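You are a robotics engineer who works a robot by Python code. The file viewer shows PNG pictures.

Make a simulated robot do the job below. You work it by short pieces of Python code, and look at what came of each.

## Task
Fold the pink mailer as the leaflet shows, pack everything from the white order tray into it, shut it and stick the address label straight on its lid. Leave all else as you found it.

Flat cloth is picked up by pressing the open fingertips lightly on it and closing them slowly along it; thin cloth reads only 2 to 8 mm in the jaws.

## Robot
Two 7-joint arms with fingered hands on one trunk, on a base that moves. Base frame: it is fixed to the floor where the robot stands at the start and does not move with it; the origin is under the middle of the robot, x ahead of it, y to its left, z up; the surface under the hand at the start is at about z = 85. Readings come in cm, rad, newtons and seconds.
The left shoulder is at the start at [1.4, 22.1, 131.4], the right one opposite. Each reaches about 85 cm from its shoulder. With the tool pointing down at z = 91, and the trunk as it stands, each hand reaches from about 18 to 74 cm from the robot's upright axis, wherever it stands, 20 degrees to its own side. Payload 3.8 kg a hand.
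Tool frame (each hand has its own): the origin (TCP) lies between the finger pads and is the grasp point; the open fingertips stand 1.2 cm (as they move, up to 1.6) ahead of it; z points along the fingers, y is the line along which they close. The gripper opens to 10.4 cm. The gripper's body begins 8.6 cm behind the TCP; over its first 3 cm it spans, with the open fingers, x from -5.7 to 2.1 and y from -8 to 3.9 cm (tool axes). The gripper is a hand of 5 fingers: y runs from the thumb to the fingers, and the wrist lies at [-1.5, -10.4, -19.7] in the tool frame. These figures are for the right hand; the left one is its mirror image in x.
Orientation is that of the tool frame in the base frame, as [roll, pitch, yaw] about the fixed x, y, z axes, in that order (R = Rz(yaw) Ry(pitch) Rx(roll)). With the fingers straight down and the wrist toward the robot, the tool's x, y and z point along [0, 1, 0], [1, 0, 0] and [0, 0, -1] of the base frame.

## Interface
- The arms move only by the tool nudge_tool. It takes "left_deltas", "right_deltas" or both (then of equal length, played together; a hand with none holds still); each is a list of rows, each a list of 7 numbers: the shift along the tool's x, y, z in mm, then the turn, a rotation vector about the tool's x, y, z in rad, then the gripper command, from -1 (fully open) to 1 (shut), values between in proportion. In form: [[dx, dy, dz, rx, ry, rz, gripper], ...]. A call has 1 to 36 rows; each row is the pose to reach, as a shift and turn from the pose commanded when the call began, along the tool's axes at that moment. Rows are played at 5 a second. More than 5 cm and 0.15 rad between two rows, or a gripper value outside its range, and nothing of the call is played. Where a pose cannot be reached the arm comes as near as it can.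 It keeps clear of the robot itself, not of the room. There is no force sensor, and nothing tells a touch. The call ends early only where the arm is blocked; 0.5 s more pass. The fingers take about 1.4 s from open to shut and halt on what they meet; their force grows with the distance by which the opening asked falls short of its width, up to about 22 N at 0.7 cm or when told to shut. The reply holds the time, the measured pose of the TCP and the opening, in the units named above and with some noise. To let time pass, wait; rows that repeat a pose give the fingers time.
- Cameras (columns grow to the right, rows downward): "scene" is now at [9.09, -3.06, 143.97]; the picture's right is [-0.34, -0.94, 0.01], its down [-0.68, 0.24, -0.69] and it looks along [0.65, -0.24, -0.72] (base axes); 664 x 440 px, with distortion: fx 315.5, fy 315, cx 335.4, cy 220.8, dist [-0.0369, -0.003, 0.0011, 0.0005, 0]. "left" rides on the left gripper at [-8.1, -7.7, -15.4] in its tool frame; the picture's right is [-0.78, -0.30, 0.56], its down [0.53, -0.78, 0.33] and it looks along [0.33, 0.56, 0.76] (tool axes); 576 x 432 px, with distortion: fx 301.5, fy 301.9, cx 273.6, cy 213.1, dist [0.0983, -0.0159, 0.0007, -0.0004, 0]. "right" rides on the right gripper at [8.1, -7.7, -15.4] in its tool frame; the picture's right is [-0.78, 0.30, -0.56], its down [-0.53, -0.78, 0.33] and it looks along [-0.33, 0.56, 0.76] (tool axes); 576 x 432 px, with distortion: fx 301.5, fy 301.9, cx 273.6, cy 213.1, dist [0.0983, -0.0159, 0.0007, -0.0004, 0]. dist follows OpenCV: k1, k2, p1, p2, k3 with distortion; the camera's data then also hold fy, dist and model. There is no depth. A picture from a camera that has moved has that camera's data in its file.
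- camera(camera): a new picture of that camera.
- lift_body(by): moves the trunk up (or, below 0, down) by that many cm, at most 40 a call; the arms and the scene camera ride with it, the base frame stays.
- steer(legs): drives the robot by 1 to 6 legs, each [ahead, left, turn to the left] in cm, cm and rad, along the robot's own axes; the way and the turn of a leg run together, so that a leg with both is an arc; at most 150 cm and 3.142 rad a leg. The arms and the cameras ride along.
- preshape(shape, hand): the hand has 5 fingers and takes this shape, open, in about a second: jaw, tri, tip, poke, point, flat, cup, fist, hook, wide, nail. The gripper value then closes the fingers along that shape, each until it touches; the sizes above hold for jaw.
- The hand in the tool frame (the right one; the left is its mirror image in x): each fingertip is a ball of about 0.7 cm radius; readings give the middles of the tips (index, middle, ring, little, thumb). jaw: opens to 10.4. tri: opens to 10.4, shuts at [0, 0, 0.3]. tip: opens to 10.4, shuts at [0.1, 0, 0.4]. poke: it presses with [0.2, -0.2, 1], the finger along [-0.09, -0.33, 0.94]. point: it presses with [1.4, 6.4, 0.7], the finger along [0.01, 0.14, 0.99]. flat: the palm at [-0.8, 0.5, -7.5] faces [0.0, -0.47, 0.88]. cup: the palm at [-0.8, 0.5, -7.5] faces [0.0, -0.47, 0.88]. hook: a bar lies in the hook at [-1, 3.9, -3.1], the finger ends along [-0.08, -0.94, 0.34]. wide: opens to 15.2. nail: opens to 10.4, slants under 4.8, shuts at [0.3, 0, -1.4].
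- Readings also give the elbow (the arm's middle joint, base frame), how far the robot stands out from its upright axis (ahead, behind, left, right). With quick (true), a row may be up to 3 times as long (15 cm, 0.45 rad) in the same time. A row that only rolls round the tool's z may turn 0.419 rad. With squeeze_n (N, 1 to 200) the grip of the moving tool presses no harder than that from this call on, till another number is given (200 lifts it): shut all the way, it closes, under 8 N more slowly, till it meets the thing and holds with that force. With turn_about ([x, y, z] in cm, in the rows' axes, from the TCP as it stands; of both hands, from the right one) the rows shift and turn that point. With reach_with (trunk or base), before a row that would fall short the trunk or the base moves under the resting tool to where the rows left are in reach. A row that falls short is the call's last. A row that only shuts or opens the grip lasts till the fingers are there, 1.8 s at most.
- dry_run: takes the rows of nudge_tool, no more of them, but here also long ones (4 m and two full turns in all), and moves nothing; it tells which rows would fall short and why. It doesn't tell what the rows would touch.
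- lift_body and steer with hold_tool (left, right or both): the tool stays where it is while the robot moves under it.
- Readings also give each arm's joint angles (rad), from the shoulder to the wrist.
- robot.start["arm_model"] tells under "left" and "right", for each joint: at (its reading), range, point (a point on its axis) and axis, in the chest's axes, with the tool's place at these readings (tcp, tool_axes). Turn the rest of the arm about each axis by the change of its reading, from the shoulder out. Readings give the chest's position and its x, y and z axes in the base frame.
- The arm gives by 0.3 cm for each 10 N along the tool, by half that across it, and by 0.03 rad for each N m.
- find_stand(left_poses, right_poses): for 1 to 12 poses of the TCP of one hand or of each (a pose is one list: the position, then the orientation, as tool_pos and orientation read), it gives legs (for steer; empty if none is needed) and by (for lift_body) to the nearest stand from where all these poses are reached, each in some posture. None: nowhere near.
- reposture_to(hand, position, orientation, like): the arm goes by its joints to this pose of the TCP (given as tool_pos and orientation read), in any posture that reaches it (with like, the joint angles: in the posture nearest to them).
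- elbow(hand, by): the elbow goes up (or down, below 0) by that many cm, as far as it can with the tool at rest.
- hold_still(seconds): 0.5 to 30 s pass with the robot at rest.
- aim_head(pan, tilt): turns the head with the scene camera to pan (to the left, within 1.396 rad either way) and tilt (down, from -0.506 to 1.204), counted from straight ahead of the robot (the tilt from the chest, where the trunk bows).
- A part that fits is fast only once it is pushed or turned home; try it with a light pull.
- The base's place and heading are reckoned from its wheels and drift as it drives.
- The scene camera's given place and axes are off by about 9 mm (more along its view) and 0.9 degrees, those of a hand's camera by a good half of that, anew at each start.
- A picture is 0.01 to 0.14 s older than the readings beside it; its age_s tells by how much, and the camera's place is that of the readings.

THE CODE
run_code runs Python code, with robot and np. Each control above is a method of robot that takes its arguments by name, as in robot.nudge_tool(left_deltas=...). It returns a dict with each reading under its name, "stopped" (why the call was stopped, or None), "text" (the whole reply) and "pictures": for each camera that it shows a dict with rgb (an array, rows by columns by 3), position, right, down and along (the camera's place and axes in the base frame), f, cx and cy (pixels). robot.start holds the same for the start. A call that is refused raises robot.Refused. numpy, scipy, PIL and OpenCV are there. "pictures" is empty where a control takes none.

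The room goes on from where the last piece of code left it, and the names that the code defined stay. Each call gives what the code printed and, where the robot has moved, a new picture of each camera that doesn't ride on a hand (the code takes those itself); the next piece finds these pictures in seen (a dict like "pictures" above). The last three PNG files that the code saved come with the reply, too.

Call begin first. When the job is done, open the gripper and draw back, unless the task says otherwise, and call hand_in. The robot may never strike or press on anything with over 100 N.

Request:
begin()

```text
The code runs in /workdir/runs/start0.
time: 0.0
left_tool_pos: [46.31, 39.35, 106.16]
left_orientation: [-3.14, -0.001, 1.57]
left_grip_width: 10.34
left_shape: jaw
left_fingertips: [[-0.59, 5.87, 0.22], [1.04, 5.92, 0.42], [2.85, 5.96, 0.0], [4.36, 5.66, -1.91], [0.03, -5.91, 0.29]]
left_joint angles: [0.12, 0.768, 0.211, 1.962, 0.768, -1.456, 0.126]
left_elbow: [6.6, 42.8, 111.44]
right_tool_pos: [41.92, -38.71, 106.12]
right_orientation: [-3.14, 0.001, 1.57]
right_grip_width: 10.38
right_shape: jaw
right_fingertips: [[0.58, 5.84, 0.32], [-1.06, 5.88, 0.48], [-2.81, 5.95, 0.01], [-4.28, 5.66, -1.86], [-0.06, -5.9, 0.23]]
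right_joint angles: [0.003, 0.602, 0.38, 2.121, 0.698, -1.571, 0.035]
right_elbow: [4.05, -39.49, 107.78]
trunk travel left (down, up): [-38.4, 7.2]
robot x, y, heading: [0.23, -0.02, -0.001]
stands out: [53.9, 32.4, 49.9, 46.1]
chest position: [-2.53, 0.06, 131.27]
chest axes: [[0.9999, 0.0, -0.0151], [0.0, 1.0, 0.0], [0.0151, 0.0, 0.9999]]
head pan, tilt: [-0.347, 0.794]
at 0 s; pictures: scene
```

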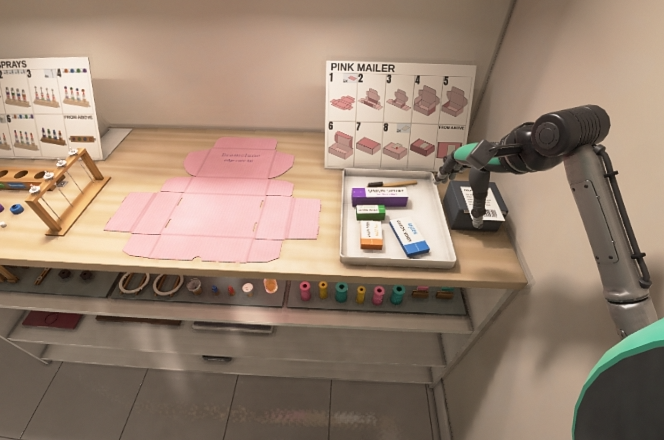

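```python
from PIL import Image
import cv2, json
print(robot.start.keys())
print(robot.start['arm_model'])
p=robot.start['pictures']['scene']
print({k:v for k,v in p.items() if k!='rgb'})
im=Image.fromarray(p['rgb'])
im.crop((310,50,490,180)).resize((1260,910),Image.LANCZOS).save('leaf.png')
for c in ['left','right']:
    r=robot.camera(camera=c)
    Image.fromarray(r['pictures'][c]['rgb']).save(c+'.png')
    print({k:v for k,v in r['pictures'][c].items() if k!='rgb'})
```

```text
dict_keys(['stopped', 'text', 'time', 'left_tool_pos', 'left_orientation', 'left_grip_width', 'left_shape', 'left_fingertips', 'left_joint angles', 'left_elbow', 'right_tool_pos', 'right_orientation', 'right_grip_width', 'right_shape', 'right_fingertips', 'right_joint angles', 'right_elbow', 'trunk travel left (down, up)', 'robot x, y, heading', 'stands out', 'chest position', 'chest axes', 'head pan, tilt', 'pictures', 'arm_model'])
{'left': {'at': [0.11973, 0.76742, 0.21153, 1.96192, 0.76777, -1.4556, 0.12636], 'range': [[-1.15192, 2.96706], [-0.40143, 2.56563], [-2.56563, 2.56563], [0.03491, 2.51327], [-2.86234, 2.86234], [-2.00713, 2.00713], [-3.00197, 3.00197]], 'point': [[3.98, 15.21, 0.03], [3.98, 22.11, 0.03], [4.74, 28.19, -6.23], [9.32, 42.83, -20.07], [19.53, 43.59, -16.33], [38.46, 40.8, -4.86], [41.83, 40.8, -9.2]], 'axis': [[0.0, -1.0, 0.0], [0.9928, 0.0, 0.1196], [-0.0861, -0.6943, 0.7145], [0.2896, -0.7037, -0.6488], [-0.8485, 0.125, -0.5142], [-0.0993, -0.9921, -0.0772], [-0.6138, 0.0, 0.7895]], 'slides': [False, False, False, False, False, False, False], 'tcp': [49.2, 39.3, -24.43], 'tool_axes': [[-0.0002, 1.0, -0.0001], [0.9999, 0.0002, 0.0151], [0.0151, -0.0001, -0.9999]]}, 'right': {'at': [0.00367, 0.60161, 0.38031, 2.12092, 0.69813, -1.57045, 0.03508], 'range': [[-1.15192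, 2.96706], [-0.40143, 2.56563], [-2.56563, 2.56563], [0.03491, 2.51327], [-2.86234, 2.86234], [-2.00713, 2.00713], [-3.00197, 3.00197]], 'point': [[3.98, -15.21, 0.03], [3.98, -22.11, 0.03], [4.01, -27.07, -7.2], [6.82, -39.54, -23.42], [16.55, -41.08, -18.73], [34.15, -40.3, -5.06], [37.52, -40.3, -9.4]], 'axis': [[0.0, -1.0, 0.0], [-1.0, 0.0, -0.0038], [0.0031, -0.566, -0.8244], [-0.3732, -0.7655, 0.5241], [0.7892, 0.035, 0.6131], [0.0277, -0.9994, 0.0215], [0.6138, 0.0, -0.7895]], 'slides': [False, False, False, False, False, False, False], 'tcp': [44.89, -38.79, -24.62], 'tool_axes': [[0.0, 1.0, 0.0], [0.9999, 0.0, 0.0151], [0.0151, 0.0, -0.9999]]}}
{'position': array([  9.09,  -3.06, 143.97]), 'right': array([-0.3401, -0.9404,  0.0052]), 'down': array([-0.6814,  0.2427, -0.6905]), 'along': array([ 0.6481, -0.2384, -0.7233]), 'f': 315.5, 'cx': 335.4, 'cy': 220.8, 'fy': 315.0, 'dist': array([-0.0369, -0.003 ,  0.0011,  0.0005,  0.    ]), 'model': 'radial', 'age_s': 0.115}
{'position': array([ 38.61,  31.09, 121.65]), 'right': array([-0.2957, -0.7763, -0.5567]), 'down': array([-0.7776,  0.5341, -0.3317]), 'along': array([ 0.5549,  0.3349, -0.7616]), 'f': 301.5, 'cx': 273.6, 'cy': 213.1, 'fy': 301.9, 'dist': array([ 0.0983, -0.0159,  0.0007, -0.0004,  0.    ]), 'model': 'radial', 'age_s': 0.11}
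{'position': array([ 34.21, -30.8 , 121.5 ]), 'right': array([ 0.2945, -0.7762,  0.5575]), 'down': array([-0.7771, -0.534 , -0.3331]), 'along': array([ 0.5563, -0.3351, -0.7604]), 'f': 301.5, 'cx': 273.6, 'cy': 213.1, 'fy': 301.9, 'dist': array([ 0.0983, -0.0159,  0.0007, -0.0004,  0.    ]), 'model': 'radial', 'age_s': 0.09}
at 0 s; pictures: leaf.png, left.png, right.png
```

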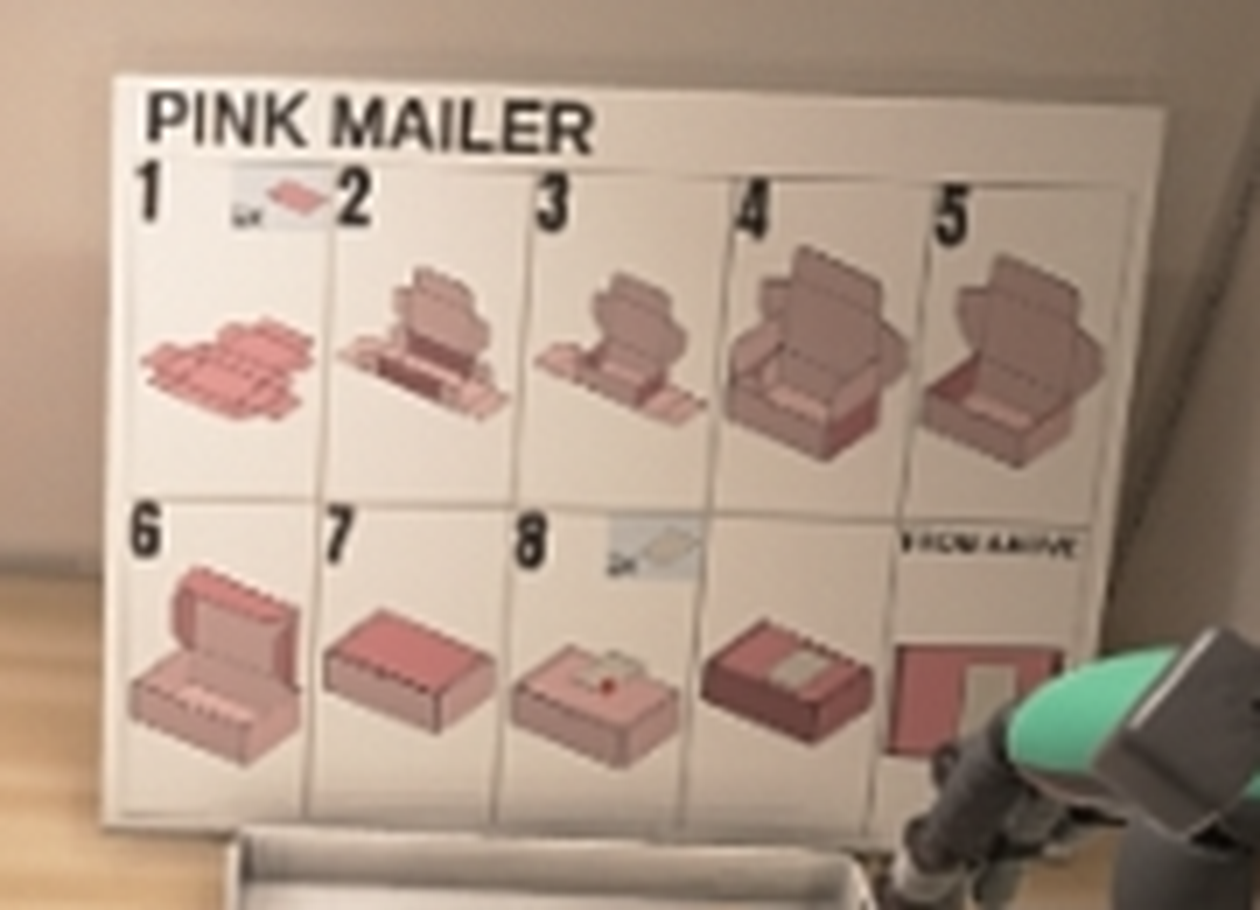

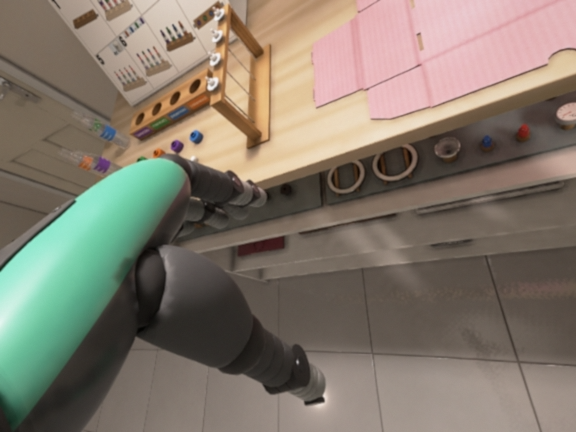

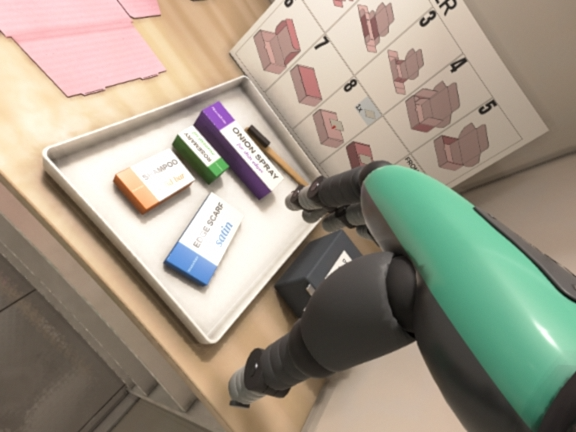

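```python
import time
from scipy.spatial.transform import Rotation as Rot
np.set_printoptions(precision=2,suppress=True,linewidth=150)
S={'last':robot.start}
def upd(r):
    if 'left_tool_pos' in r: S['last']=r
    return r
def meas(h,r=None):
    r=r or S['last']
    return np.array(r[h+'_tool_pos'],float), Rot.from_euler('xyz',r[h+'_orientation']).as_matrix()
def cam(c,name=None):
    r=robot.camera(camera=c); upd(r)
    p=r['pictures'][c]
    if name: Image.fromarray(p['rgb']).save(name)
    return p
def Kof(p): return np.array([[p['f'],0,p['cx']],[0,p.get('fy',p['f']),p['cy']],[0,0,1.]])
def Rof(p):
    M=np.array([p['right'],p['down'],p['along']],float)
    u,s,vt=np.linalg.svd(M); return u@vt
def ray(p,uv):
    uv=np.array(uv,float).reshape(-1,1,2)
    n=cv2.undistortPointsIter(uv,Kof(p),np.array(p['dist'],float),None,None,(3,50,1e-9)).reshape(-1,2)
    d=np.c_[n,np.ones(len(n))]@Rof(p)
    return d/np.linalg.norm(d,axis=1)[:,None]
def onz(p,uv,z):
    d=ray(p,uv); o=np.array(p['position'],float)
    return o+d*((z-o[2])/d[:,2])[:,None]
def proj(p,X):
    X=np.array(X,float).reshape(-1,3)
    Xc=(X-np.array(p['position']))@Rof(p).T
    uv,_=cv2.projectPoints(Xc,np.zeros(3),np.zeros(3),Kof(p),np.array(p['dist'],float))
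    return uv.reshape(-1,2)
def tri(obs):
    A=np.zeros((3,3));b=np.zeros(3)
    for p,uv in obs:
        d=ray(p,uv)[0];o=np.array(p['position']);M=np.eye(3)-np.outer(d,d);A+=M;b+=M@o
    X=np.linalg.solve(A,b)
    return X,[float(np.linalg.norm(proj(p,X)[0]-np.array(uv))) for p,uv in obs]
def ortho(p,z,xr,yr,s=20,name=None,grid=5):
    # top view: up=+x, left=+y
    xs=np.arange(xr[1],xr[0],-1/s); ys=np.arange(yr[1],yr[0],-1/s)
    Y,X=np.meshgrid(ys,xs)
    P=np.stack([X,Y,np.full_like(X,z)],-1).reshape(-1,3)
    Xc=(P-np.array(p['position']))@Rof(p).T
    x=Xc[:,0]/Xc[:,2];y=Xc[:,1]/Xc[:,2];r2=x*x+y*y;k=p['dist']
    rad=1+k[0]*r2+k[1]*r2*r2
    xd=x*rad+2*k[2]*x*y+k[3]*(r2+2*x*x); yd=y*rad+k[2]*(r2+2*y*y)+2*k[3]*x*y
    u=xd*p['f']+p['cx'];v=yd*p['fy']+p['cy']
    bad=(Xc[:,2]<=0)|(r2>3); u[bad]=-10
    out=cv2.remap(p['rgb'],u.reshape(X.shape).astype('f4'),v.reshape(X.shape).astype('f4'),cv2.INTER_CUBIC)
    if grid:
        for gx in np.arange(np.ceil(xr[0]/grid)*grid,xr[1],grid):
            rr=int((xr[1]-gx)*s)
            cv2.putText(out,'%g'%gx,(2,rr-2),0,0.45,(0,0,255),1)
            for gy in np.arange(np.ceil(yr[0]/grid)*grid,yr[1],grid):
                cc=int((yr[1]-gy)*s); cv2.drawMarker(out,(cc,rr),(0,0,255),cv2.MARKER_CROSS,7,1)
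        for gy in np.arange(np.ceil(yr[0]/grid)*grid,yr[1],grid):
            cc=int((yr[1]-gy)*s); cv2.putText(out,'%g'%gy,(cc+2,12),0,0.45,(0,0,255),1)
    if name: Image.fromarray(out).save(name)
    return out
def crop(p,box,s,name):
    im=Image.fromarray(p['rgb']).crop(box); im=im.resize((int(im.width*s),int(im.height*s)),Image.LANCZOS); im.save(name)
r=upd(robot.aim_head(pan=0.0,tilt=0.9))
P0=cam('scene')
print(r['text'])
ortho(P0,85,(35,95),(-55,40),14,'o.png');
```

```text
time: 1.2
left_tool_pos: [46.3, 39.35, 106.16]
left_orientation: [-3.14, -0.001, 1.57]
left_grip_width: 10.34
left_shape: jaw
left_fingertips: [[-0.59, 5.87, 0.22], [1.04, 5.92, 0.42], [2.85, 5.96, 0.0], [4.36, 5.66, -1.91], [0.03, -5.91, 0.29]]
left_joint angles: [0.12, 0.768, 0.211, 1.962, 0.768, -1.456, 0.126]
left_elbow: [6.6, 42.8, 111.44]
right_tool_pos: [41.91, -38.71, 106.12]
right_orientation: [-3.14, 0.001, 1.57]
right_grip_width: 10.38
right_shape: jaw
right_fingertips: [[0.58, 5.84, 0.32], [-1.06, 5.88, 0.48], [-2.81, 5.95, 0.01], [-4.28, 5.66, -1.86], [-0.06, -5.9, 0.23]]
right_joint angles: [0.003, 0.602, 0.38, 2.121, 0.698, -1.571, 0.035]
right_elbow: [4.05, -39.49, 107.78]
trunk travel left (down, up): [-38.4, 7.2]
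robot x, y, heading: [0.23, -0.02, -0.001]
stands out: [53.9, 32.4, 49.9, 46.1]
chest position: [-2.53, 0.06, 131.27]
chest axes: [[0.9999, 0.0, -0.0151], [0.0, 1.0, 0.0], [0.0151, 0.0, 0.9999]]
head pan, tilt: [0.0, 0.901]
at 1 s; pictures: scene, o.png
```

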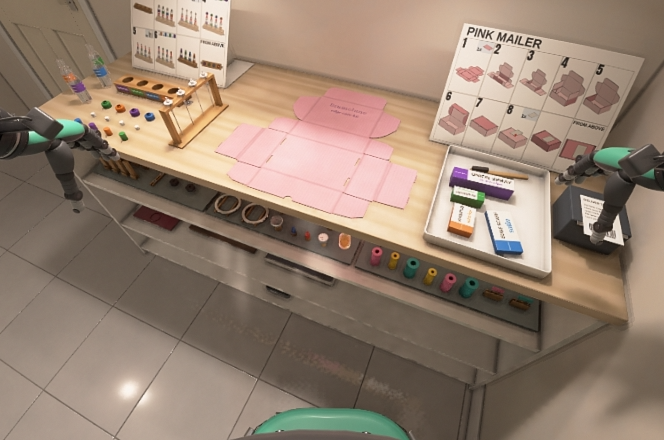

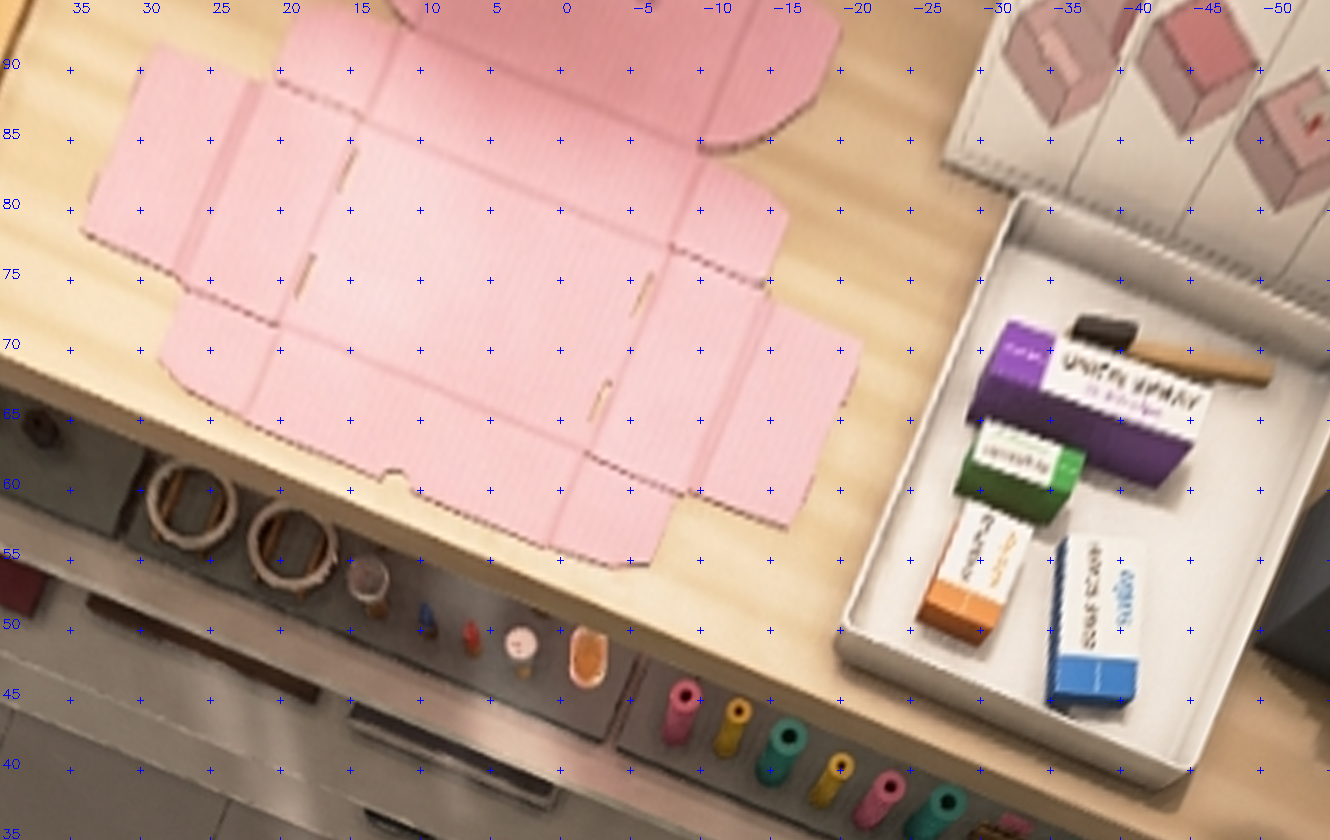

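```python
ortho(P0,85,(20,130),(-90,90),7,'o.png',grid=10);
upd(robot.aim_head(pan=-1.1,tilt=0.8)); Pa=cam('scene','a.png')
upd(robot.aim_head(pan=-0.6,tilt=1.2)); Pb=cam('scene')
ortho(Pb,0,(-60,120),(-120,80),5,'b.png',grid=20);
```

```text
at 4 s; pictures: scene, o.png, a.png, b.png
```

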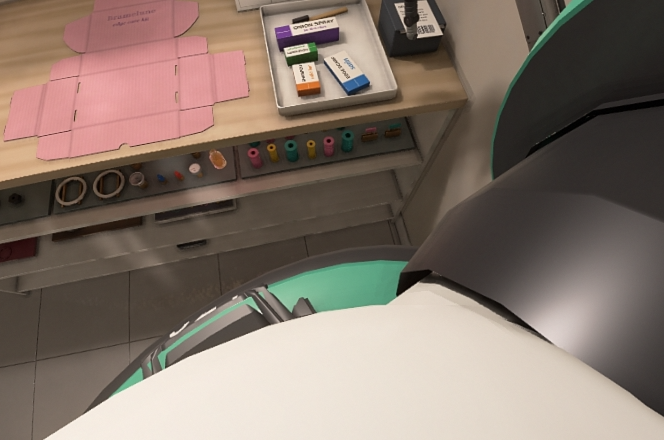

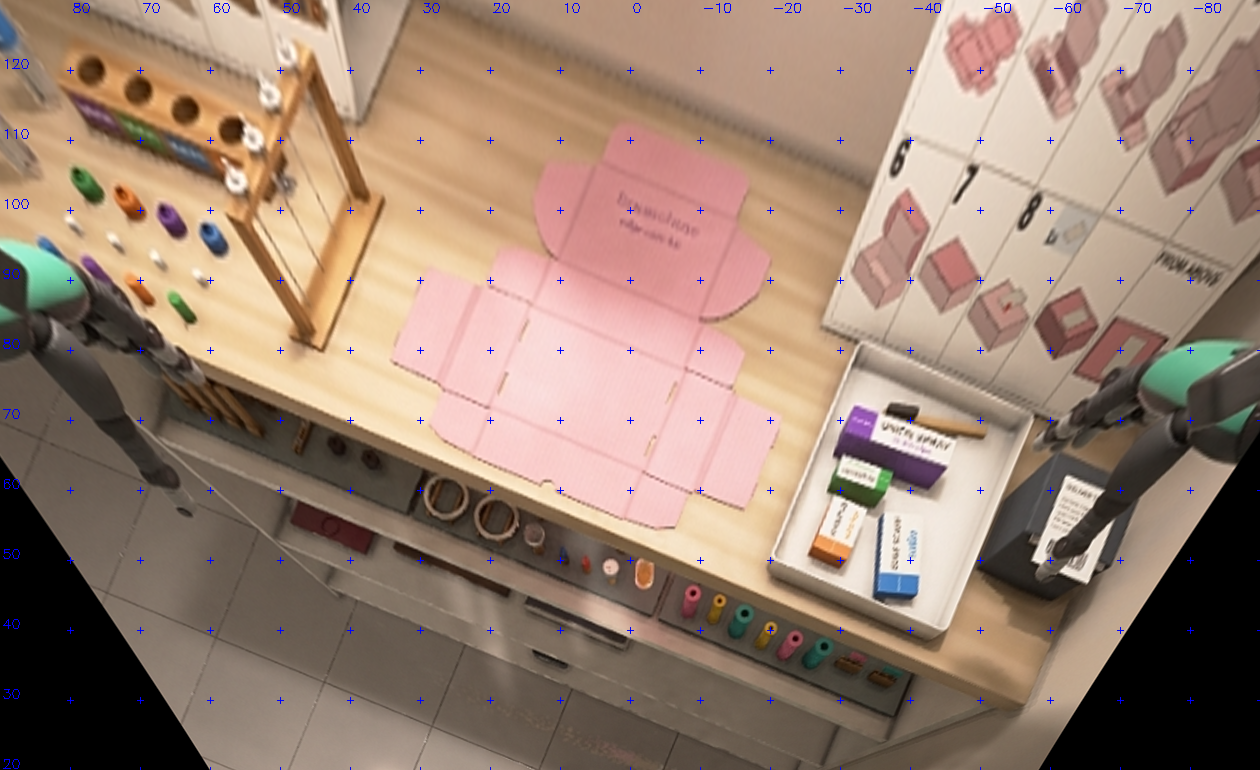

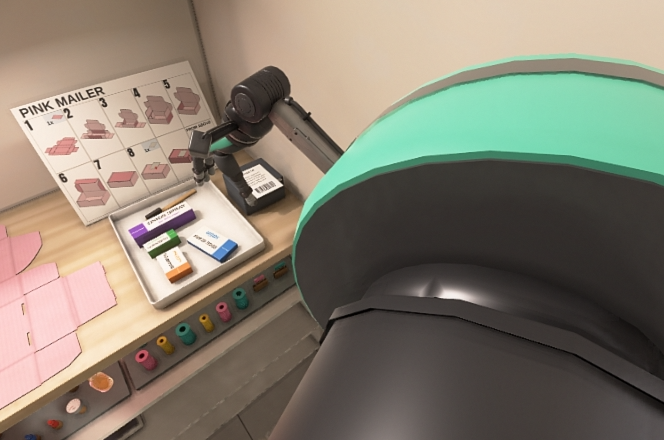

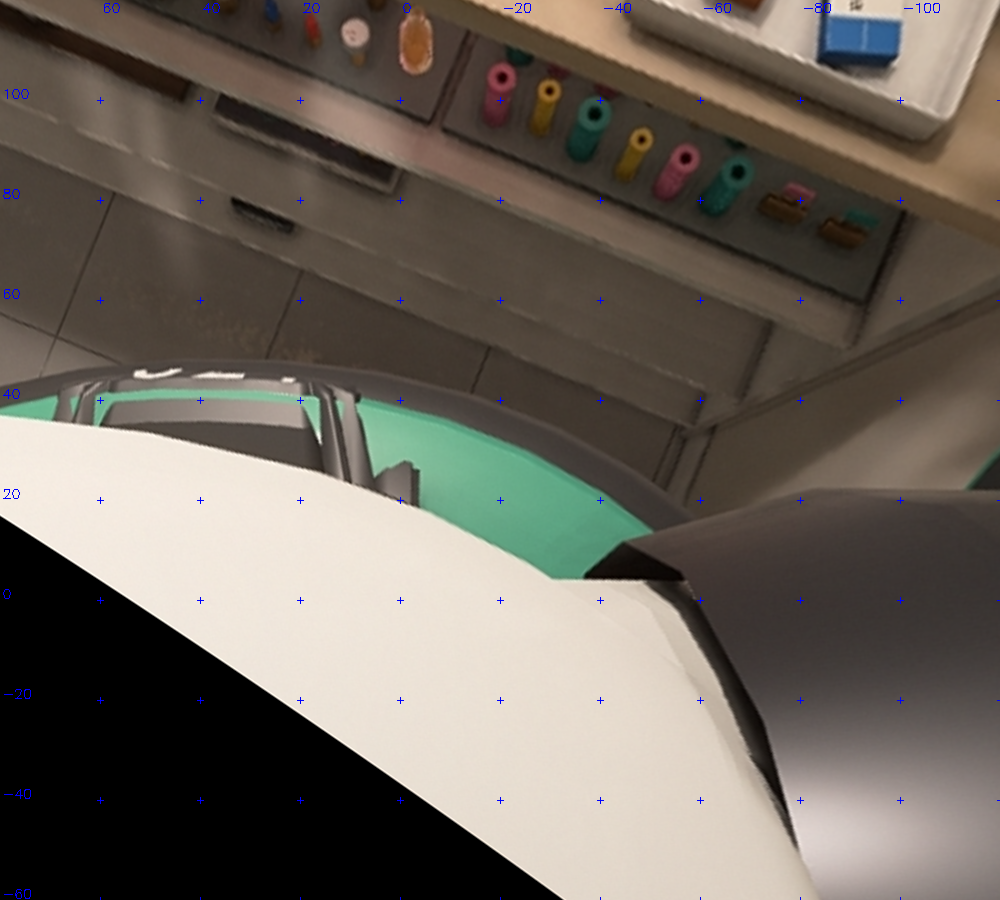

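```python
TH=-0.394
RT=Rot.from_euler('z',TH).as_matrix()   # table->base
def b2t(p): return RT.T@np.array(p,float)
def t2b(p): return RT@np.array(p,float)
def meas(h,r=None):
    r=r or S['last']
    return b2t(r[h+'_tool_pos']), RT.T@Rot.from_euler('xyz',r[h+'_orientation']).as_matrix()
def pT(p):
    q=dict(p)
    for k in ['position','right','down','along']: q[k]=b2t(p[k])
    return q
def cam(c,name=None):
    r=robot.camera(camera=c); upd(r)
    p=pT(r['pictures'][c])
    if name: Image.fromarray(p['rgb']).save(name)
    return p
CMD={}; GR={'left':-1.,'right':-1.}
def sync(h=None):
    for k in ([h] if h else ['left','right']): CMD[k]=meas(k)
sync()
RD=np.array([[0,1,0],[1,0,0],[0,0,-1.]]).T  # down, wrist to robot
def Rx(d): return Rot.from_euler('x',d,degrees=True).as_matrix()
def Ry(d): return Rot.from_euler('y',d,degrees=True).as_matrix()
def Rz(d): return Rot.from_euler('z',d,degrees=True).as_matrix()
def ang(A,B): return np.linalg.norm(Rot.from_matrix(A.T@B).as_rotvec())
def interp(a,b,t):
    rv=Rot.from_matrix(a[1].T@b[1]).as_rotvec()
    return a[0]+(b[0]-a[0])*t, a[1]@Rot.from_rotvec(rv*t).as_matrix()
def rowsof(h,poses):
    p0,R0=CMD[h]
    return [list(map(float,list(R0.T@(p-p0)*10)+list(Rot.from_matrix(R0.T@R).as_rotvec())+[g])) for p,R,g in poses]
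def st(full=False):
    r=S['last']
    for h in ['left','right']:
        p,R=meas(h)
        print(h,p,'err',p-CMD[h][0],'angerr %.3f'%ang(R,CMD[h][1]),'w',r[h+'_grip_width'],r[h+'_shape'],'elb',b2t(r[h+'_elbow']))
        if full: print('   q',r[h+'_joint angles'],'z',R[:,2],'y',R[:,1])
    if full: print('chest',b2t(r['chest position']),r['chest axes'][0],'base',b2t([*r['robot x, y, heading'][:2],0]),r['robot x, y, heading'][2]-TH,r['trunk travel left (down, up)'],r['stands out'],'t',r['time'])
def play(L=None,R=None,**kw):
    # L,R: lists of (p,R,g)
    seq={h:v for h,v in (('left',L),('right',R)) if v}
    n=max(len(v) for v in seq.values())
    for h in seq: seq[h]=list(seq[h])+[seq[h][-1]]*(n-len(seq[h]))
    i=0
    while i<n:
        j=min(n,i+36)
        # keep the turn within a call below pi
        args={h+'_deltas':rowsof(h,seq[h][i:j]) for h in seq}
        r=upd(robot.nudge_tool(**args,**kw))
        for h in seq:
            CMD[h]=(seq[h][j-1][0].copy(),seq[h][j-1][1].copy()); GR[h]=seq[h][j-1][2]
        if r['stopped']:
            print('STOPPED:',r['stopped']); 
            for h in seq: sync(h)
            return False
        i=j
    return True
def path(h,wps,step=2.5,astep=0.12,start=None):
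    out=[];cur=start or (CMD[h][0],CMD[h][1],GR[h])
    for w in wps:
        p=np.array(w[0],float) if w[0] is not None else cur[0]
        R=w[1] if len(w)>1 and w[1] is not None else cur[1]
        g=w[2] if len(w)>2 and w[2] is not None else cur[2]
        n=int(max(1,np.ceil(np.linalg.norm(p-cur[0])/step),np.ceil(ang(cur[1],R)/astep)))
        for k in range(1,n+1):
            q=interp(cur[:2],(p,R),k/n); out.append((q[0],q[1],cur[2]+(g-cur[2])*k/n))
        cur=(p,R,g)
    return out
def go(h,p=None,R=None,g=None,step=2.5,astep=0.12,**kw):
    return play(**{h[0].upper():path(h,[(p,R,g)],step,astep)},**kw)
def gow(h,wps,step=2.5,astep=0.12,**kw):
    return play(**{h[0].upper():path(h,wps,step,astep)},**kw)
def dry(h,wps):
    ps=[];cur=(CMD[h][0],CMD[h][1],GR[h])
    for w in wps:
        cur=(np.array(w[0],float) if w[0] is not None else cur[0], w[1] if len(w)>1 and w[1] is not None else cur[1],cur[2]); ps.append(cur)
    r=robot.dry_run(**{h+'_deltas':rowsof(h,ps)})
    return r['text']
def repost(h,p,R,like=None):
    kw={} if like is None else {'like':list(map(float,like))}
    r=upd(robot.reposture_to(hand=h,position=list(map(float,t2b(p))),orientation=list(map(float,Rot.from_matrix(RT@R).as_euler('xyz'))),**kw))
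    sync(); 
    if r['stopped']: print('STOPPED',r['stopped'])
    return r
def shape(h,s):
    r=upd(robot.preshape(shape=s,hand=h)); GR[h]=-1.
    if r['stopped']: print('STOPPED',r['stopped'])
def head(pan,tilt): upd(robot.aim_head(pan=pan,tilt=tilt))
def tips(h):
    p,R=meas(h); return p+np.array(S['last'][h+'_fingertips'])@R.T
P0t=pT(P0)
ortho(P0t,85,(40,115),(-50,110),8,'o.png',grid=10);
st(True)
```

```text
left [ 27.65  54.11 106.16] err [0. 0. 0.] angerr 0.000 w 10.34 jaw elb [-10.34  42.05 111.44]
   q [0.12, 0.768, 0.211, 1.962, 0.768, -1.456, 0.126] z [-0.  0. -1.] y [ 0.92  0.38 -0.  ]
right [ 53.56 -19.66 106.13] err [0. 0. 0.] angerr 0.000 w 10.38 jaw elb [ 18.9  -34.91 107.78]
   q [0.003, 0.602, 0.38, 2.121, 0.698, -1.571, 0.035] z [-0. -0. -1.] y [ 0.92  0.38 -0.  ]
chest [ -2.37  -0.92 131.27] [0.9999, 0.0, -0.0151] base [0.22 0.07 0.  ] 0.393 [-38.4, 7.2] [53.9, 32.4, 49.9, 46.1] t 4.3
at 4 s; pictures: o.png
```

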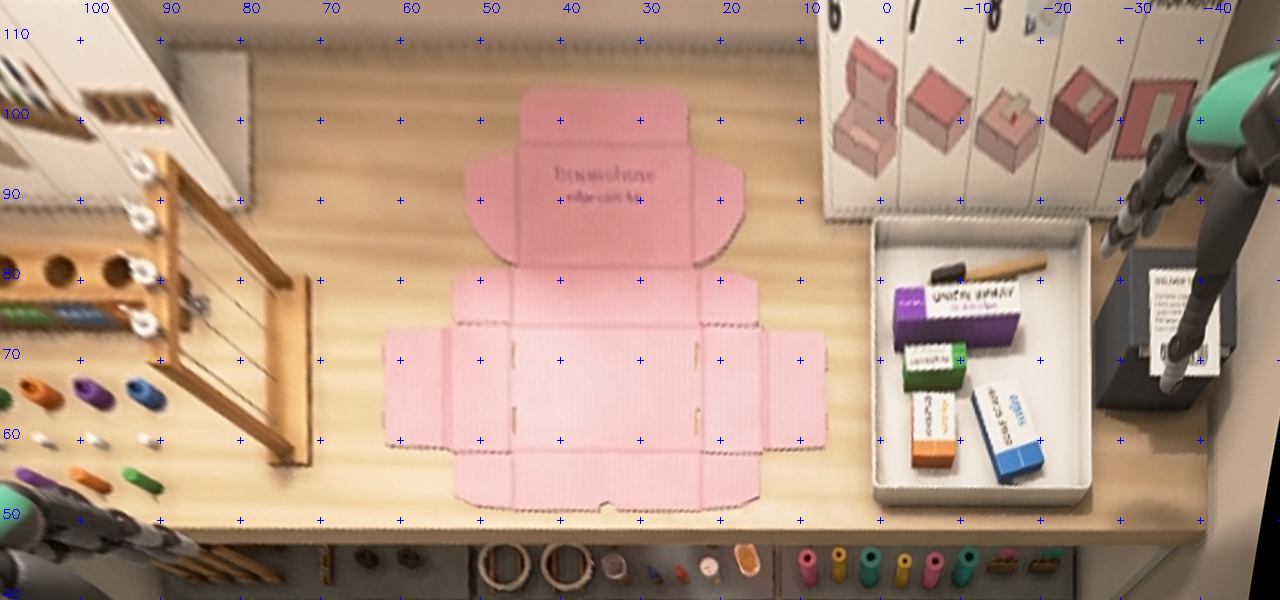

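```python
L=path('left',[(b2t([36,26,112]),)]); R=path('right',[(b2t([36,-26,112]),)])
play(L,R); st(True)
r=upd(robot.steer(legs=[[0,15,0],[0,0,TH]])); print(r['stopped']); sync(); st(True)
head(0,0.9)
```

```text
left [ 23.79  39.65 111.36] err [ 0.53  1.82 -0.64] angerr 0.003 w 10.34 jaw elb [-11.66  40.84 110.15]
   q [0.04, 0.735, 0.178, 2.471, 0.705, -1.749, 0.466] z [-0.  0. -1.] y [0.92 0.38 0.  ]
right [ 43.69 -10.55 111.64] err [ 0.46 -0.36 -0.36] angerr 0.002 w 10.37 jaw elb [ 20.41 -34.74 108.08]
   q [0.068, 0.634, 0.161, 2.512, 0.635, -1.836, 0.429] z [-0. -0. -1.] y [ 0.92  0.38 -0.  ]
chest [ -2.36  -0.93 131.27] [0.9999, 0.0, -0.015] base [0.22 0.07 0.  ] 0.393 [-38.4, 7.2] [44.8, 32.4, 49.9, 47.3] t 6.1
None
left [ 31.42  41.62 111.34] err [0. 0. 0.] angerr 0.000 w 10.34 jaw elb [ -0.9   55.84 110.23]
   q [0.042, 0.735, 0.178, 2.468, 0.709, -1.749, 0.466] z [-0. -0. -1.] y [ 1.  0. -0.]
right [ 30.57 -12.35 111.78] err [0. 0. 0.] angerr 0.000 w 10.37 jaw elb [ -0.13 -25.71 108.23]
   q [0.068, 0.632, 0.161, 2.512, 0.635, -1.836, 0.429] z [ 0.  0. -1.] y [1. 0. 0.]
chest [ -8.25  13.82 131.41] [0.9237, -0.3829, -0.0151] base [-5.57 13.96  0.  ] 0.0010000000000000009 [-38.4, 7.2] [44.8, 35.4, 50.0, 47.2] t 8.8
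at 10 s; pictures: scene
```

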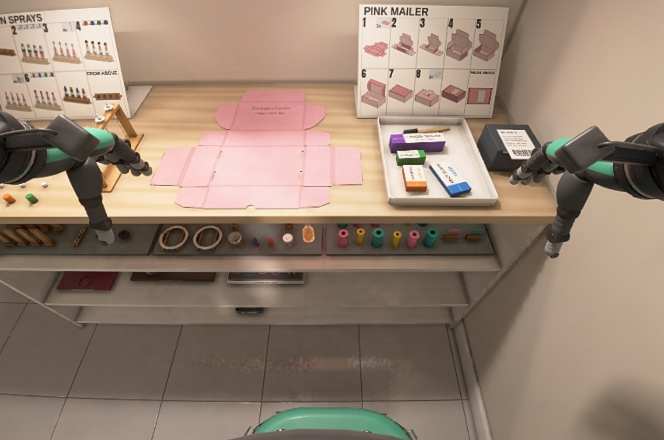

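```python
r=upd(robot.steer(legs=[[14,4,0]])); print(r['text']); sync(); st(True)
head(0,1.15)
```

```text
time: 12.1
left_tool_pos: [58.89, 24.48, 111.52]
left_orientation: [3.138, 0.001, 1.179]
left_grip_width: 10.37
left_shape: jaw
left_fingertips: [[-0.59, 5.87, 0.22], [1.04, 5.92, 0.42], [2.85, 5.96, 0.0], [4.36, 5.66, -1.91], [0.03, -5.91, 0.29]]
left_joint angles: [0.042, 0.735, 0.18, 2.468, 0.709, -1.749, 0.466]
left_elbow: [34.98, 50.1, 110.47]
right_tool_pos: [37.45, -25.08, 111.79]
right_orientation: [3.139, 0.0, 1.18]
right_grip_width: 10.37
right_shape: jaw
right_fingertips: [[0.58, 5.84, 0.32], [-1.06, 5.88, 0.48], [-2.81, 5.95, 0.01], [-4.28, 5.66, -1.86], [-0.06, -5.9, 0.23]]
right_joint angles: [0.068, 0.632, 0.161, 2.512, 0.635, -1.836, 0.429]
right_elbow: [4.36, -26.06, 108.53]
trunk travel left (down, up): [-38.4, 7.2]
robot x, y, heading: [14.07, 13.09, -0.395]
stands out: [44.6, 36.2, 49.8, 47.4]
chest position: [11.61, 14.06, 131.49]
chest axes: [[0.9247, -0.3803, -0.0133], [0.3804, 0.9248, 0.0008], [0.0119, -0.0058, 0.9999]]
head pan, tilt: [0.0, 0.901]
left [ 44.98  45.21 111.52] err [0. 0. 0.] angerr 0.000 w 10.37 jaw elb [ 13.07  59.69 110.47]
   q [0.042, 0.735, 0.18, 2.468, 0.709, -1.749, 0.466] z [ 0. -0. -1.] y [1. 0. 0.]
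right [ 44.21  -8.78 111.79] err [0. 0. 0.] angerr 0.000 w 10.37 jaw elb [ 14.03 -22.39 108.53]
   q [0.068, 0.632, 0.161, 2.512, 0.635, -1.836, 0.429] z [ 0.  0. -1.] y [1. 0. 0.]
chest [  5.32  17.44 131.49] [0.9247, -0.3803, -0.0133] base [ 7.97 17.49  0.  ] -0.0010000000000000009 [-38.4, 7.2] [44.6, 36.2, 49.8, 47.4] t 12.1
at 13 s; pictures: scene
```

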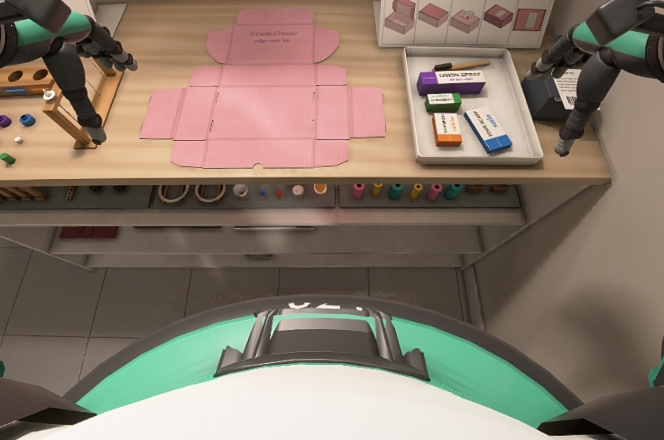

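```python
CAMT={'right':(np.array([8.1,-7.7,-15.4]),np.array([[-0.78,0.30,-0.56],[-0.53,-0.78,0.33],[-0.33,0.56,0.76]])),
      'left':(np.array([-8.1,-7.7,-15.4]),np.array([[-0.78,-0.30,0.56],[0.53,-0.78,0.33],[0.33,0.56,0.76]]))}
def viewpose(h,R,target,dist,px=None):
    c,M=CAMT[h]
    px=px or ((200,140) if h=='right' else (350,140))
    d=np.array([(px[0]-273.6)/301.5,(px[1]-213.1)/301.9,1.]); d/=np.linalg.norm(d)
    dw=R@(M.T@d)
    cp=np.array(target,float)-dw*dist
    return cp-R@c, cp, dw
for yaw,pit in [(0,-20),(10,-20),(10,-25),(20,-15)]:
    R=Rz(yaw)@Ry(pit)@RD
    p,cp,dw=viewpose('right',R,(92,-10,97),32)
    print(yaw,pit,p,cp,dw); print(dry('right',[(p,R)]))
```

```text
0 -20 [ 76.84 -17.76 101.4 ] [ 64.33  -9.66 113.23] [ 0.86 -0.01 -0.51]
every row is in reach
right fingertips at the last pose, as now bent (base frame): [[69.7, -47.5, 102.9], [69.1, -49.1, 102.9], [68.3, -50.6, 103.2], [67.0, -51.7, 104.9], [59.2, -43.8, 99.0]]
10 -20 [ 78.41 -20.27 101.4 ] [ 64.69 -14.47 113.23] [ 0.85  0.14 -0.51]
every row is in reach
right fingertips at the last pose, as now bent (base frame): [[70.3, -49.5, 102.9], [70.1, -51.2, 102.9], [69.6, -52.8, 103.2], [68.5, -54.1, 104.9], [59.4, -47.7, 99.0]]
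10 -25 [ 78.09 -20.33 100.06] [ 63.41 -14.7  110.76] [ 0.89  0.15 -0.43]
every row is in reach
right fingertips at the last pose, as now bent (base frame): [[69.9, -49.4, 102.0], [69.6, -51.1, 102.0], [69.1, -52.7, 102.4], [67.8, -53.9, 104.0], [59.3, -47.6, 97.2]]
20 -15 [ 80.82 -22.33 102.7 ] [ 67.31 -18.62 115.58] [ 0.77  0.27 -0.58]
right hand would fall short: row 1 (row 1: the arm is stretched; short by 1.5 cm and 0.017 rad; the last pose is in reach with the trunk moved by -5.0 cm; with reach_with the robot looks for a place from which the rows are in reach)
right fingertips at the last pose, as now bent (base frame): [[71.9, -51.3, 103.7], [72.0, -53.0, 103.6], [71.8, -54.7, 104.0], [71.1, -56.2, 105.8], [60.6, -51.4, 100.8]]
at 13 s; pictures: scene
```

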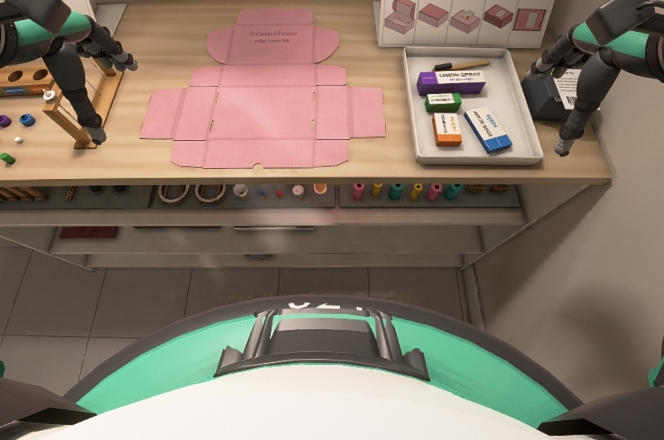

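```python
R=Rz(0)@Ry(-22)@RD
gow('right',[((58,-12,110),R),((74,-16,103),R)]); st()
PL1=cam('right','r1.png')
```

```text
left [ 45.19  45.32 111.53] err [0.2  0.11 0.01] angerr 0.002 w 10.37 jaw elb [ 13.07  59.69 110.47]
right [ 74.15 -15.96 102.98] err [ 0.15  0.04 -0.02] angerr 0.006 w 10.37 jaw elb [ 25.32 -17.39 110.32]
at 16 s; pictures: scene, r1.png
```

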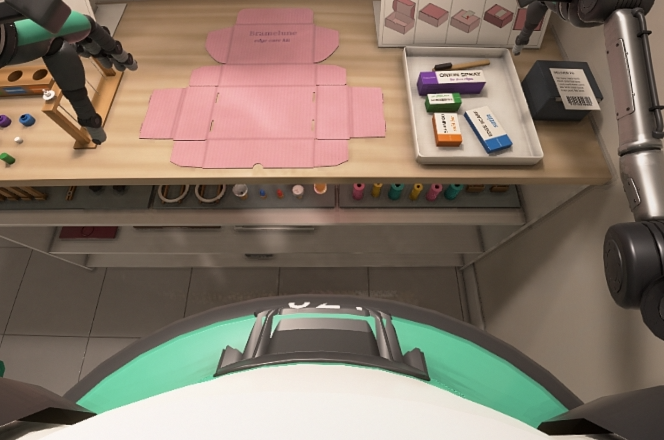

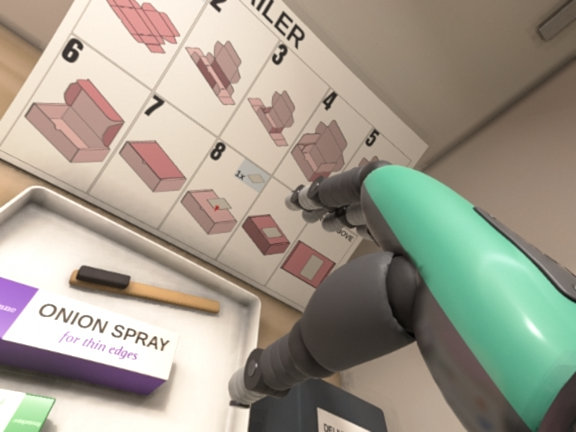

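```python
def camavg(c,n=3):
    ps=[cam(c) for _ in range(n)]
    p=dict(ps[-1]); p['rgb']=np.mean([q['rgb'].astype('f4') for q in ps],0).round().astype('u1'); return p
def planeview(p,O,ex,ey,w,hh,s,name=None):
    a=np.arange(0,w,1/s);b=np.arange(0,hh,1/s);A,B=np.meshgrid(a,b)
    P=np.array(O)+A[...,None]*np.array(ex)+B[...,None]*np.array(ey)
    Xc=(P.reshape(-1,3)-p['position'])@Rof(p).T
    x=Xc[:,0]/Xc[:,2];y=Xc[:,1]/Xc[:,2];r2=x*x+y*y;k=p['dist'];rad=1+k[0]*r2+k[1]*r2*r2
    u=(x*rad+2*k[2]*x*y+k[3]*(r2+2*x*x))*p['f']+p['cx'];v=(y*rad+k[2]*(r2+2*y*y)+2*k[3]*x*y)*p['fy']+p['cy']
    u[(Xc[:,2]<=0)|(r2>3)]=-10
    out=cv2.remap(p['rgb'],u.reshape(A.shape).astype('f4'),v.reshape(A.shape).astype('f4'),cv2.INTER_LANCZOS4)
    if name: Image.fromarray(out).save(name)
    return out
PL1=camavg('right')
go('right',(80,-13,108),Rz(0)@Ry(-28)@RD); PL2=camavg('right')
go('right',(79,-22,108),Rz(-5)@Ry(-25)@RD); PL3=camavg('right'); st()
t=np.radians(15)
for p,n in ((PL1,'a.png'),(PL2,'b.png'),(PL3,'c.png')):
    planeview(p,(88+26*np.sin(t),9,85+26*np.cos(t)),(0,-1,0),(-np.sin(t),0,-np.cos(t)),40,27,35,n)
```

```text
left [ 45.11  45.33 111.42] err [ 0.12  0.12 -0.1 ] angerr 0.003 w 10.37 jaw elb [ 13.07  59.69 110.47]
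right [ 79.26 -21.76 107.68] err [ 0.26  0.24 -0.32] angerr 0.005 w 10.37 jaw elb [ 29.66 -17.63 114.47]
at 19 s; pictures: scene, a.png, b.png, c.png
```

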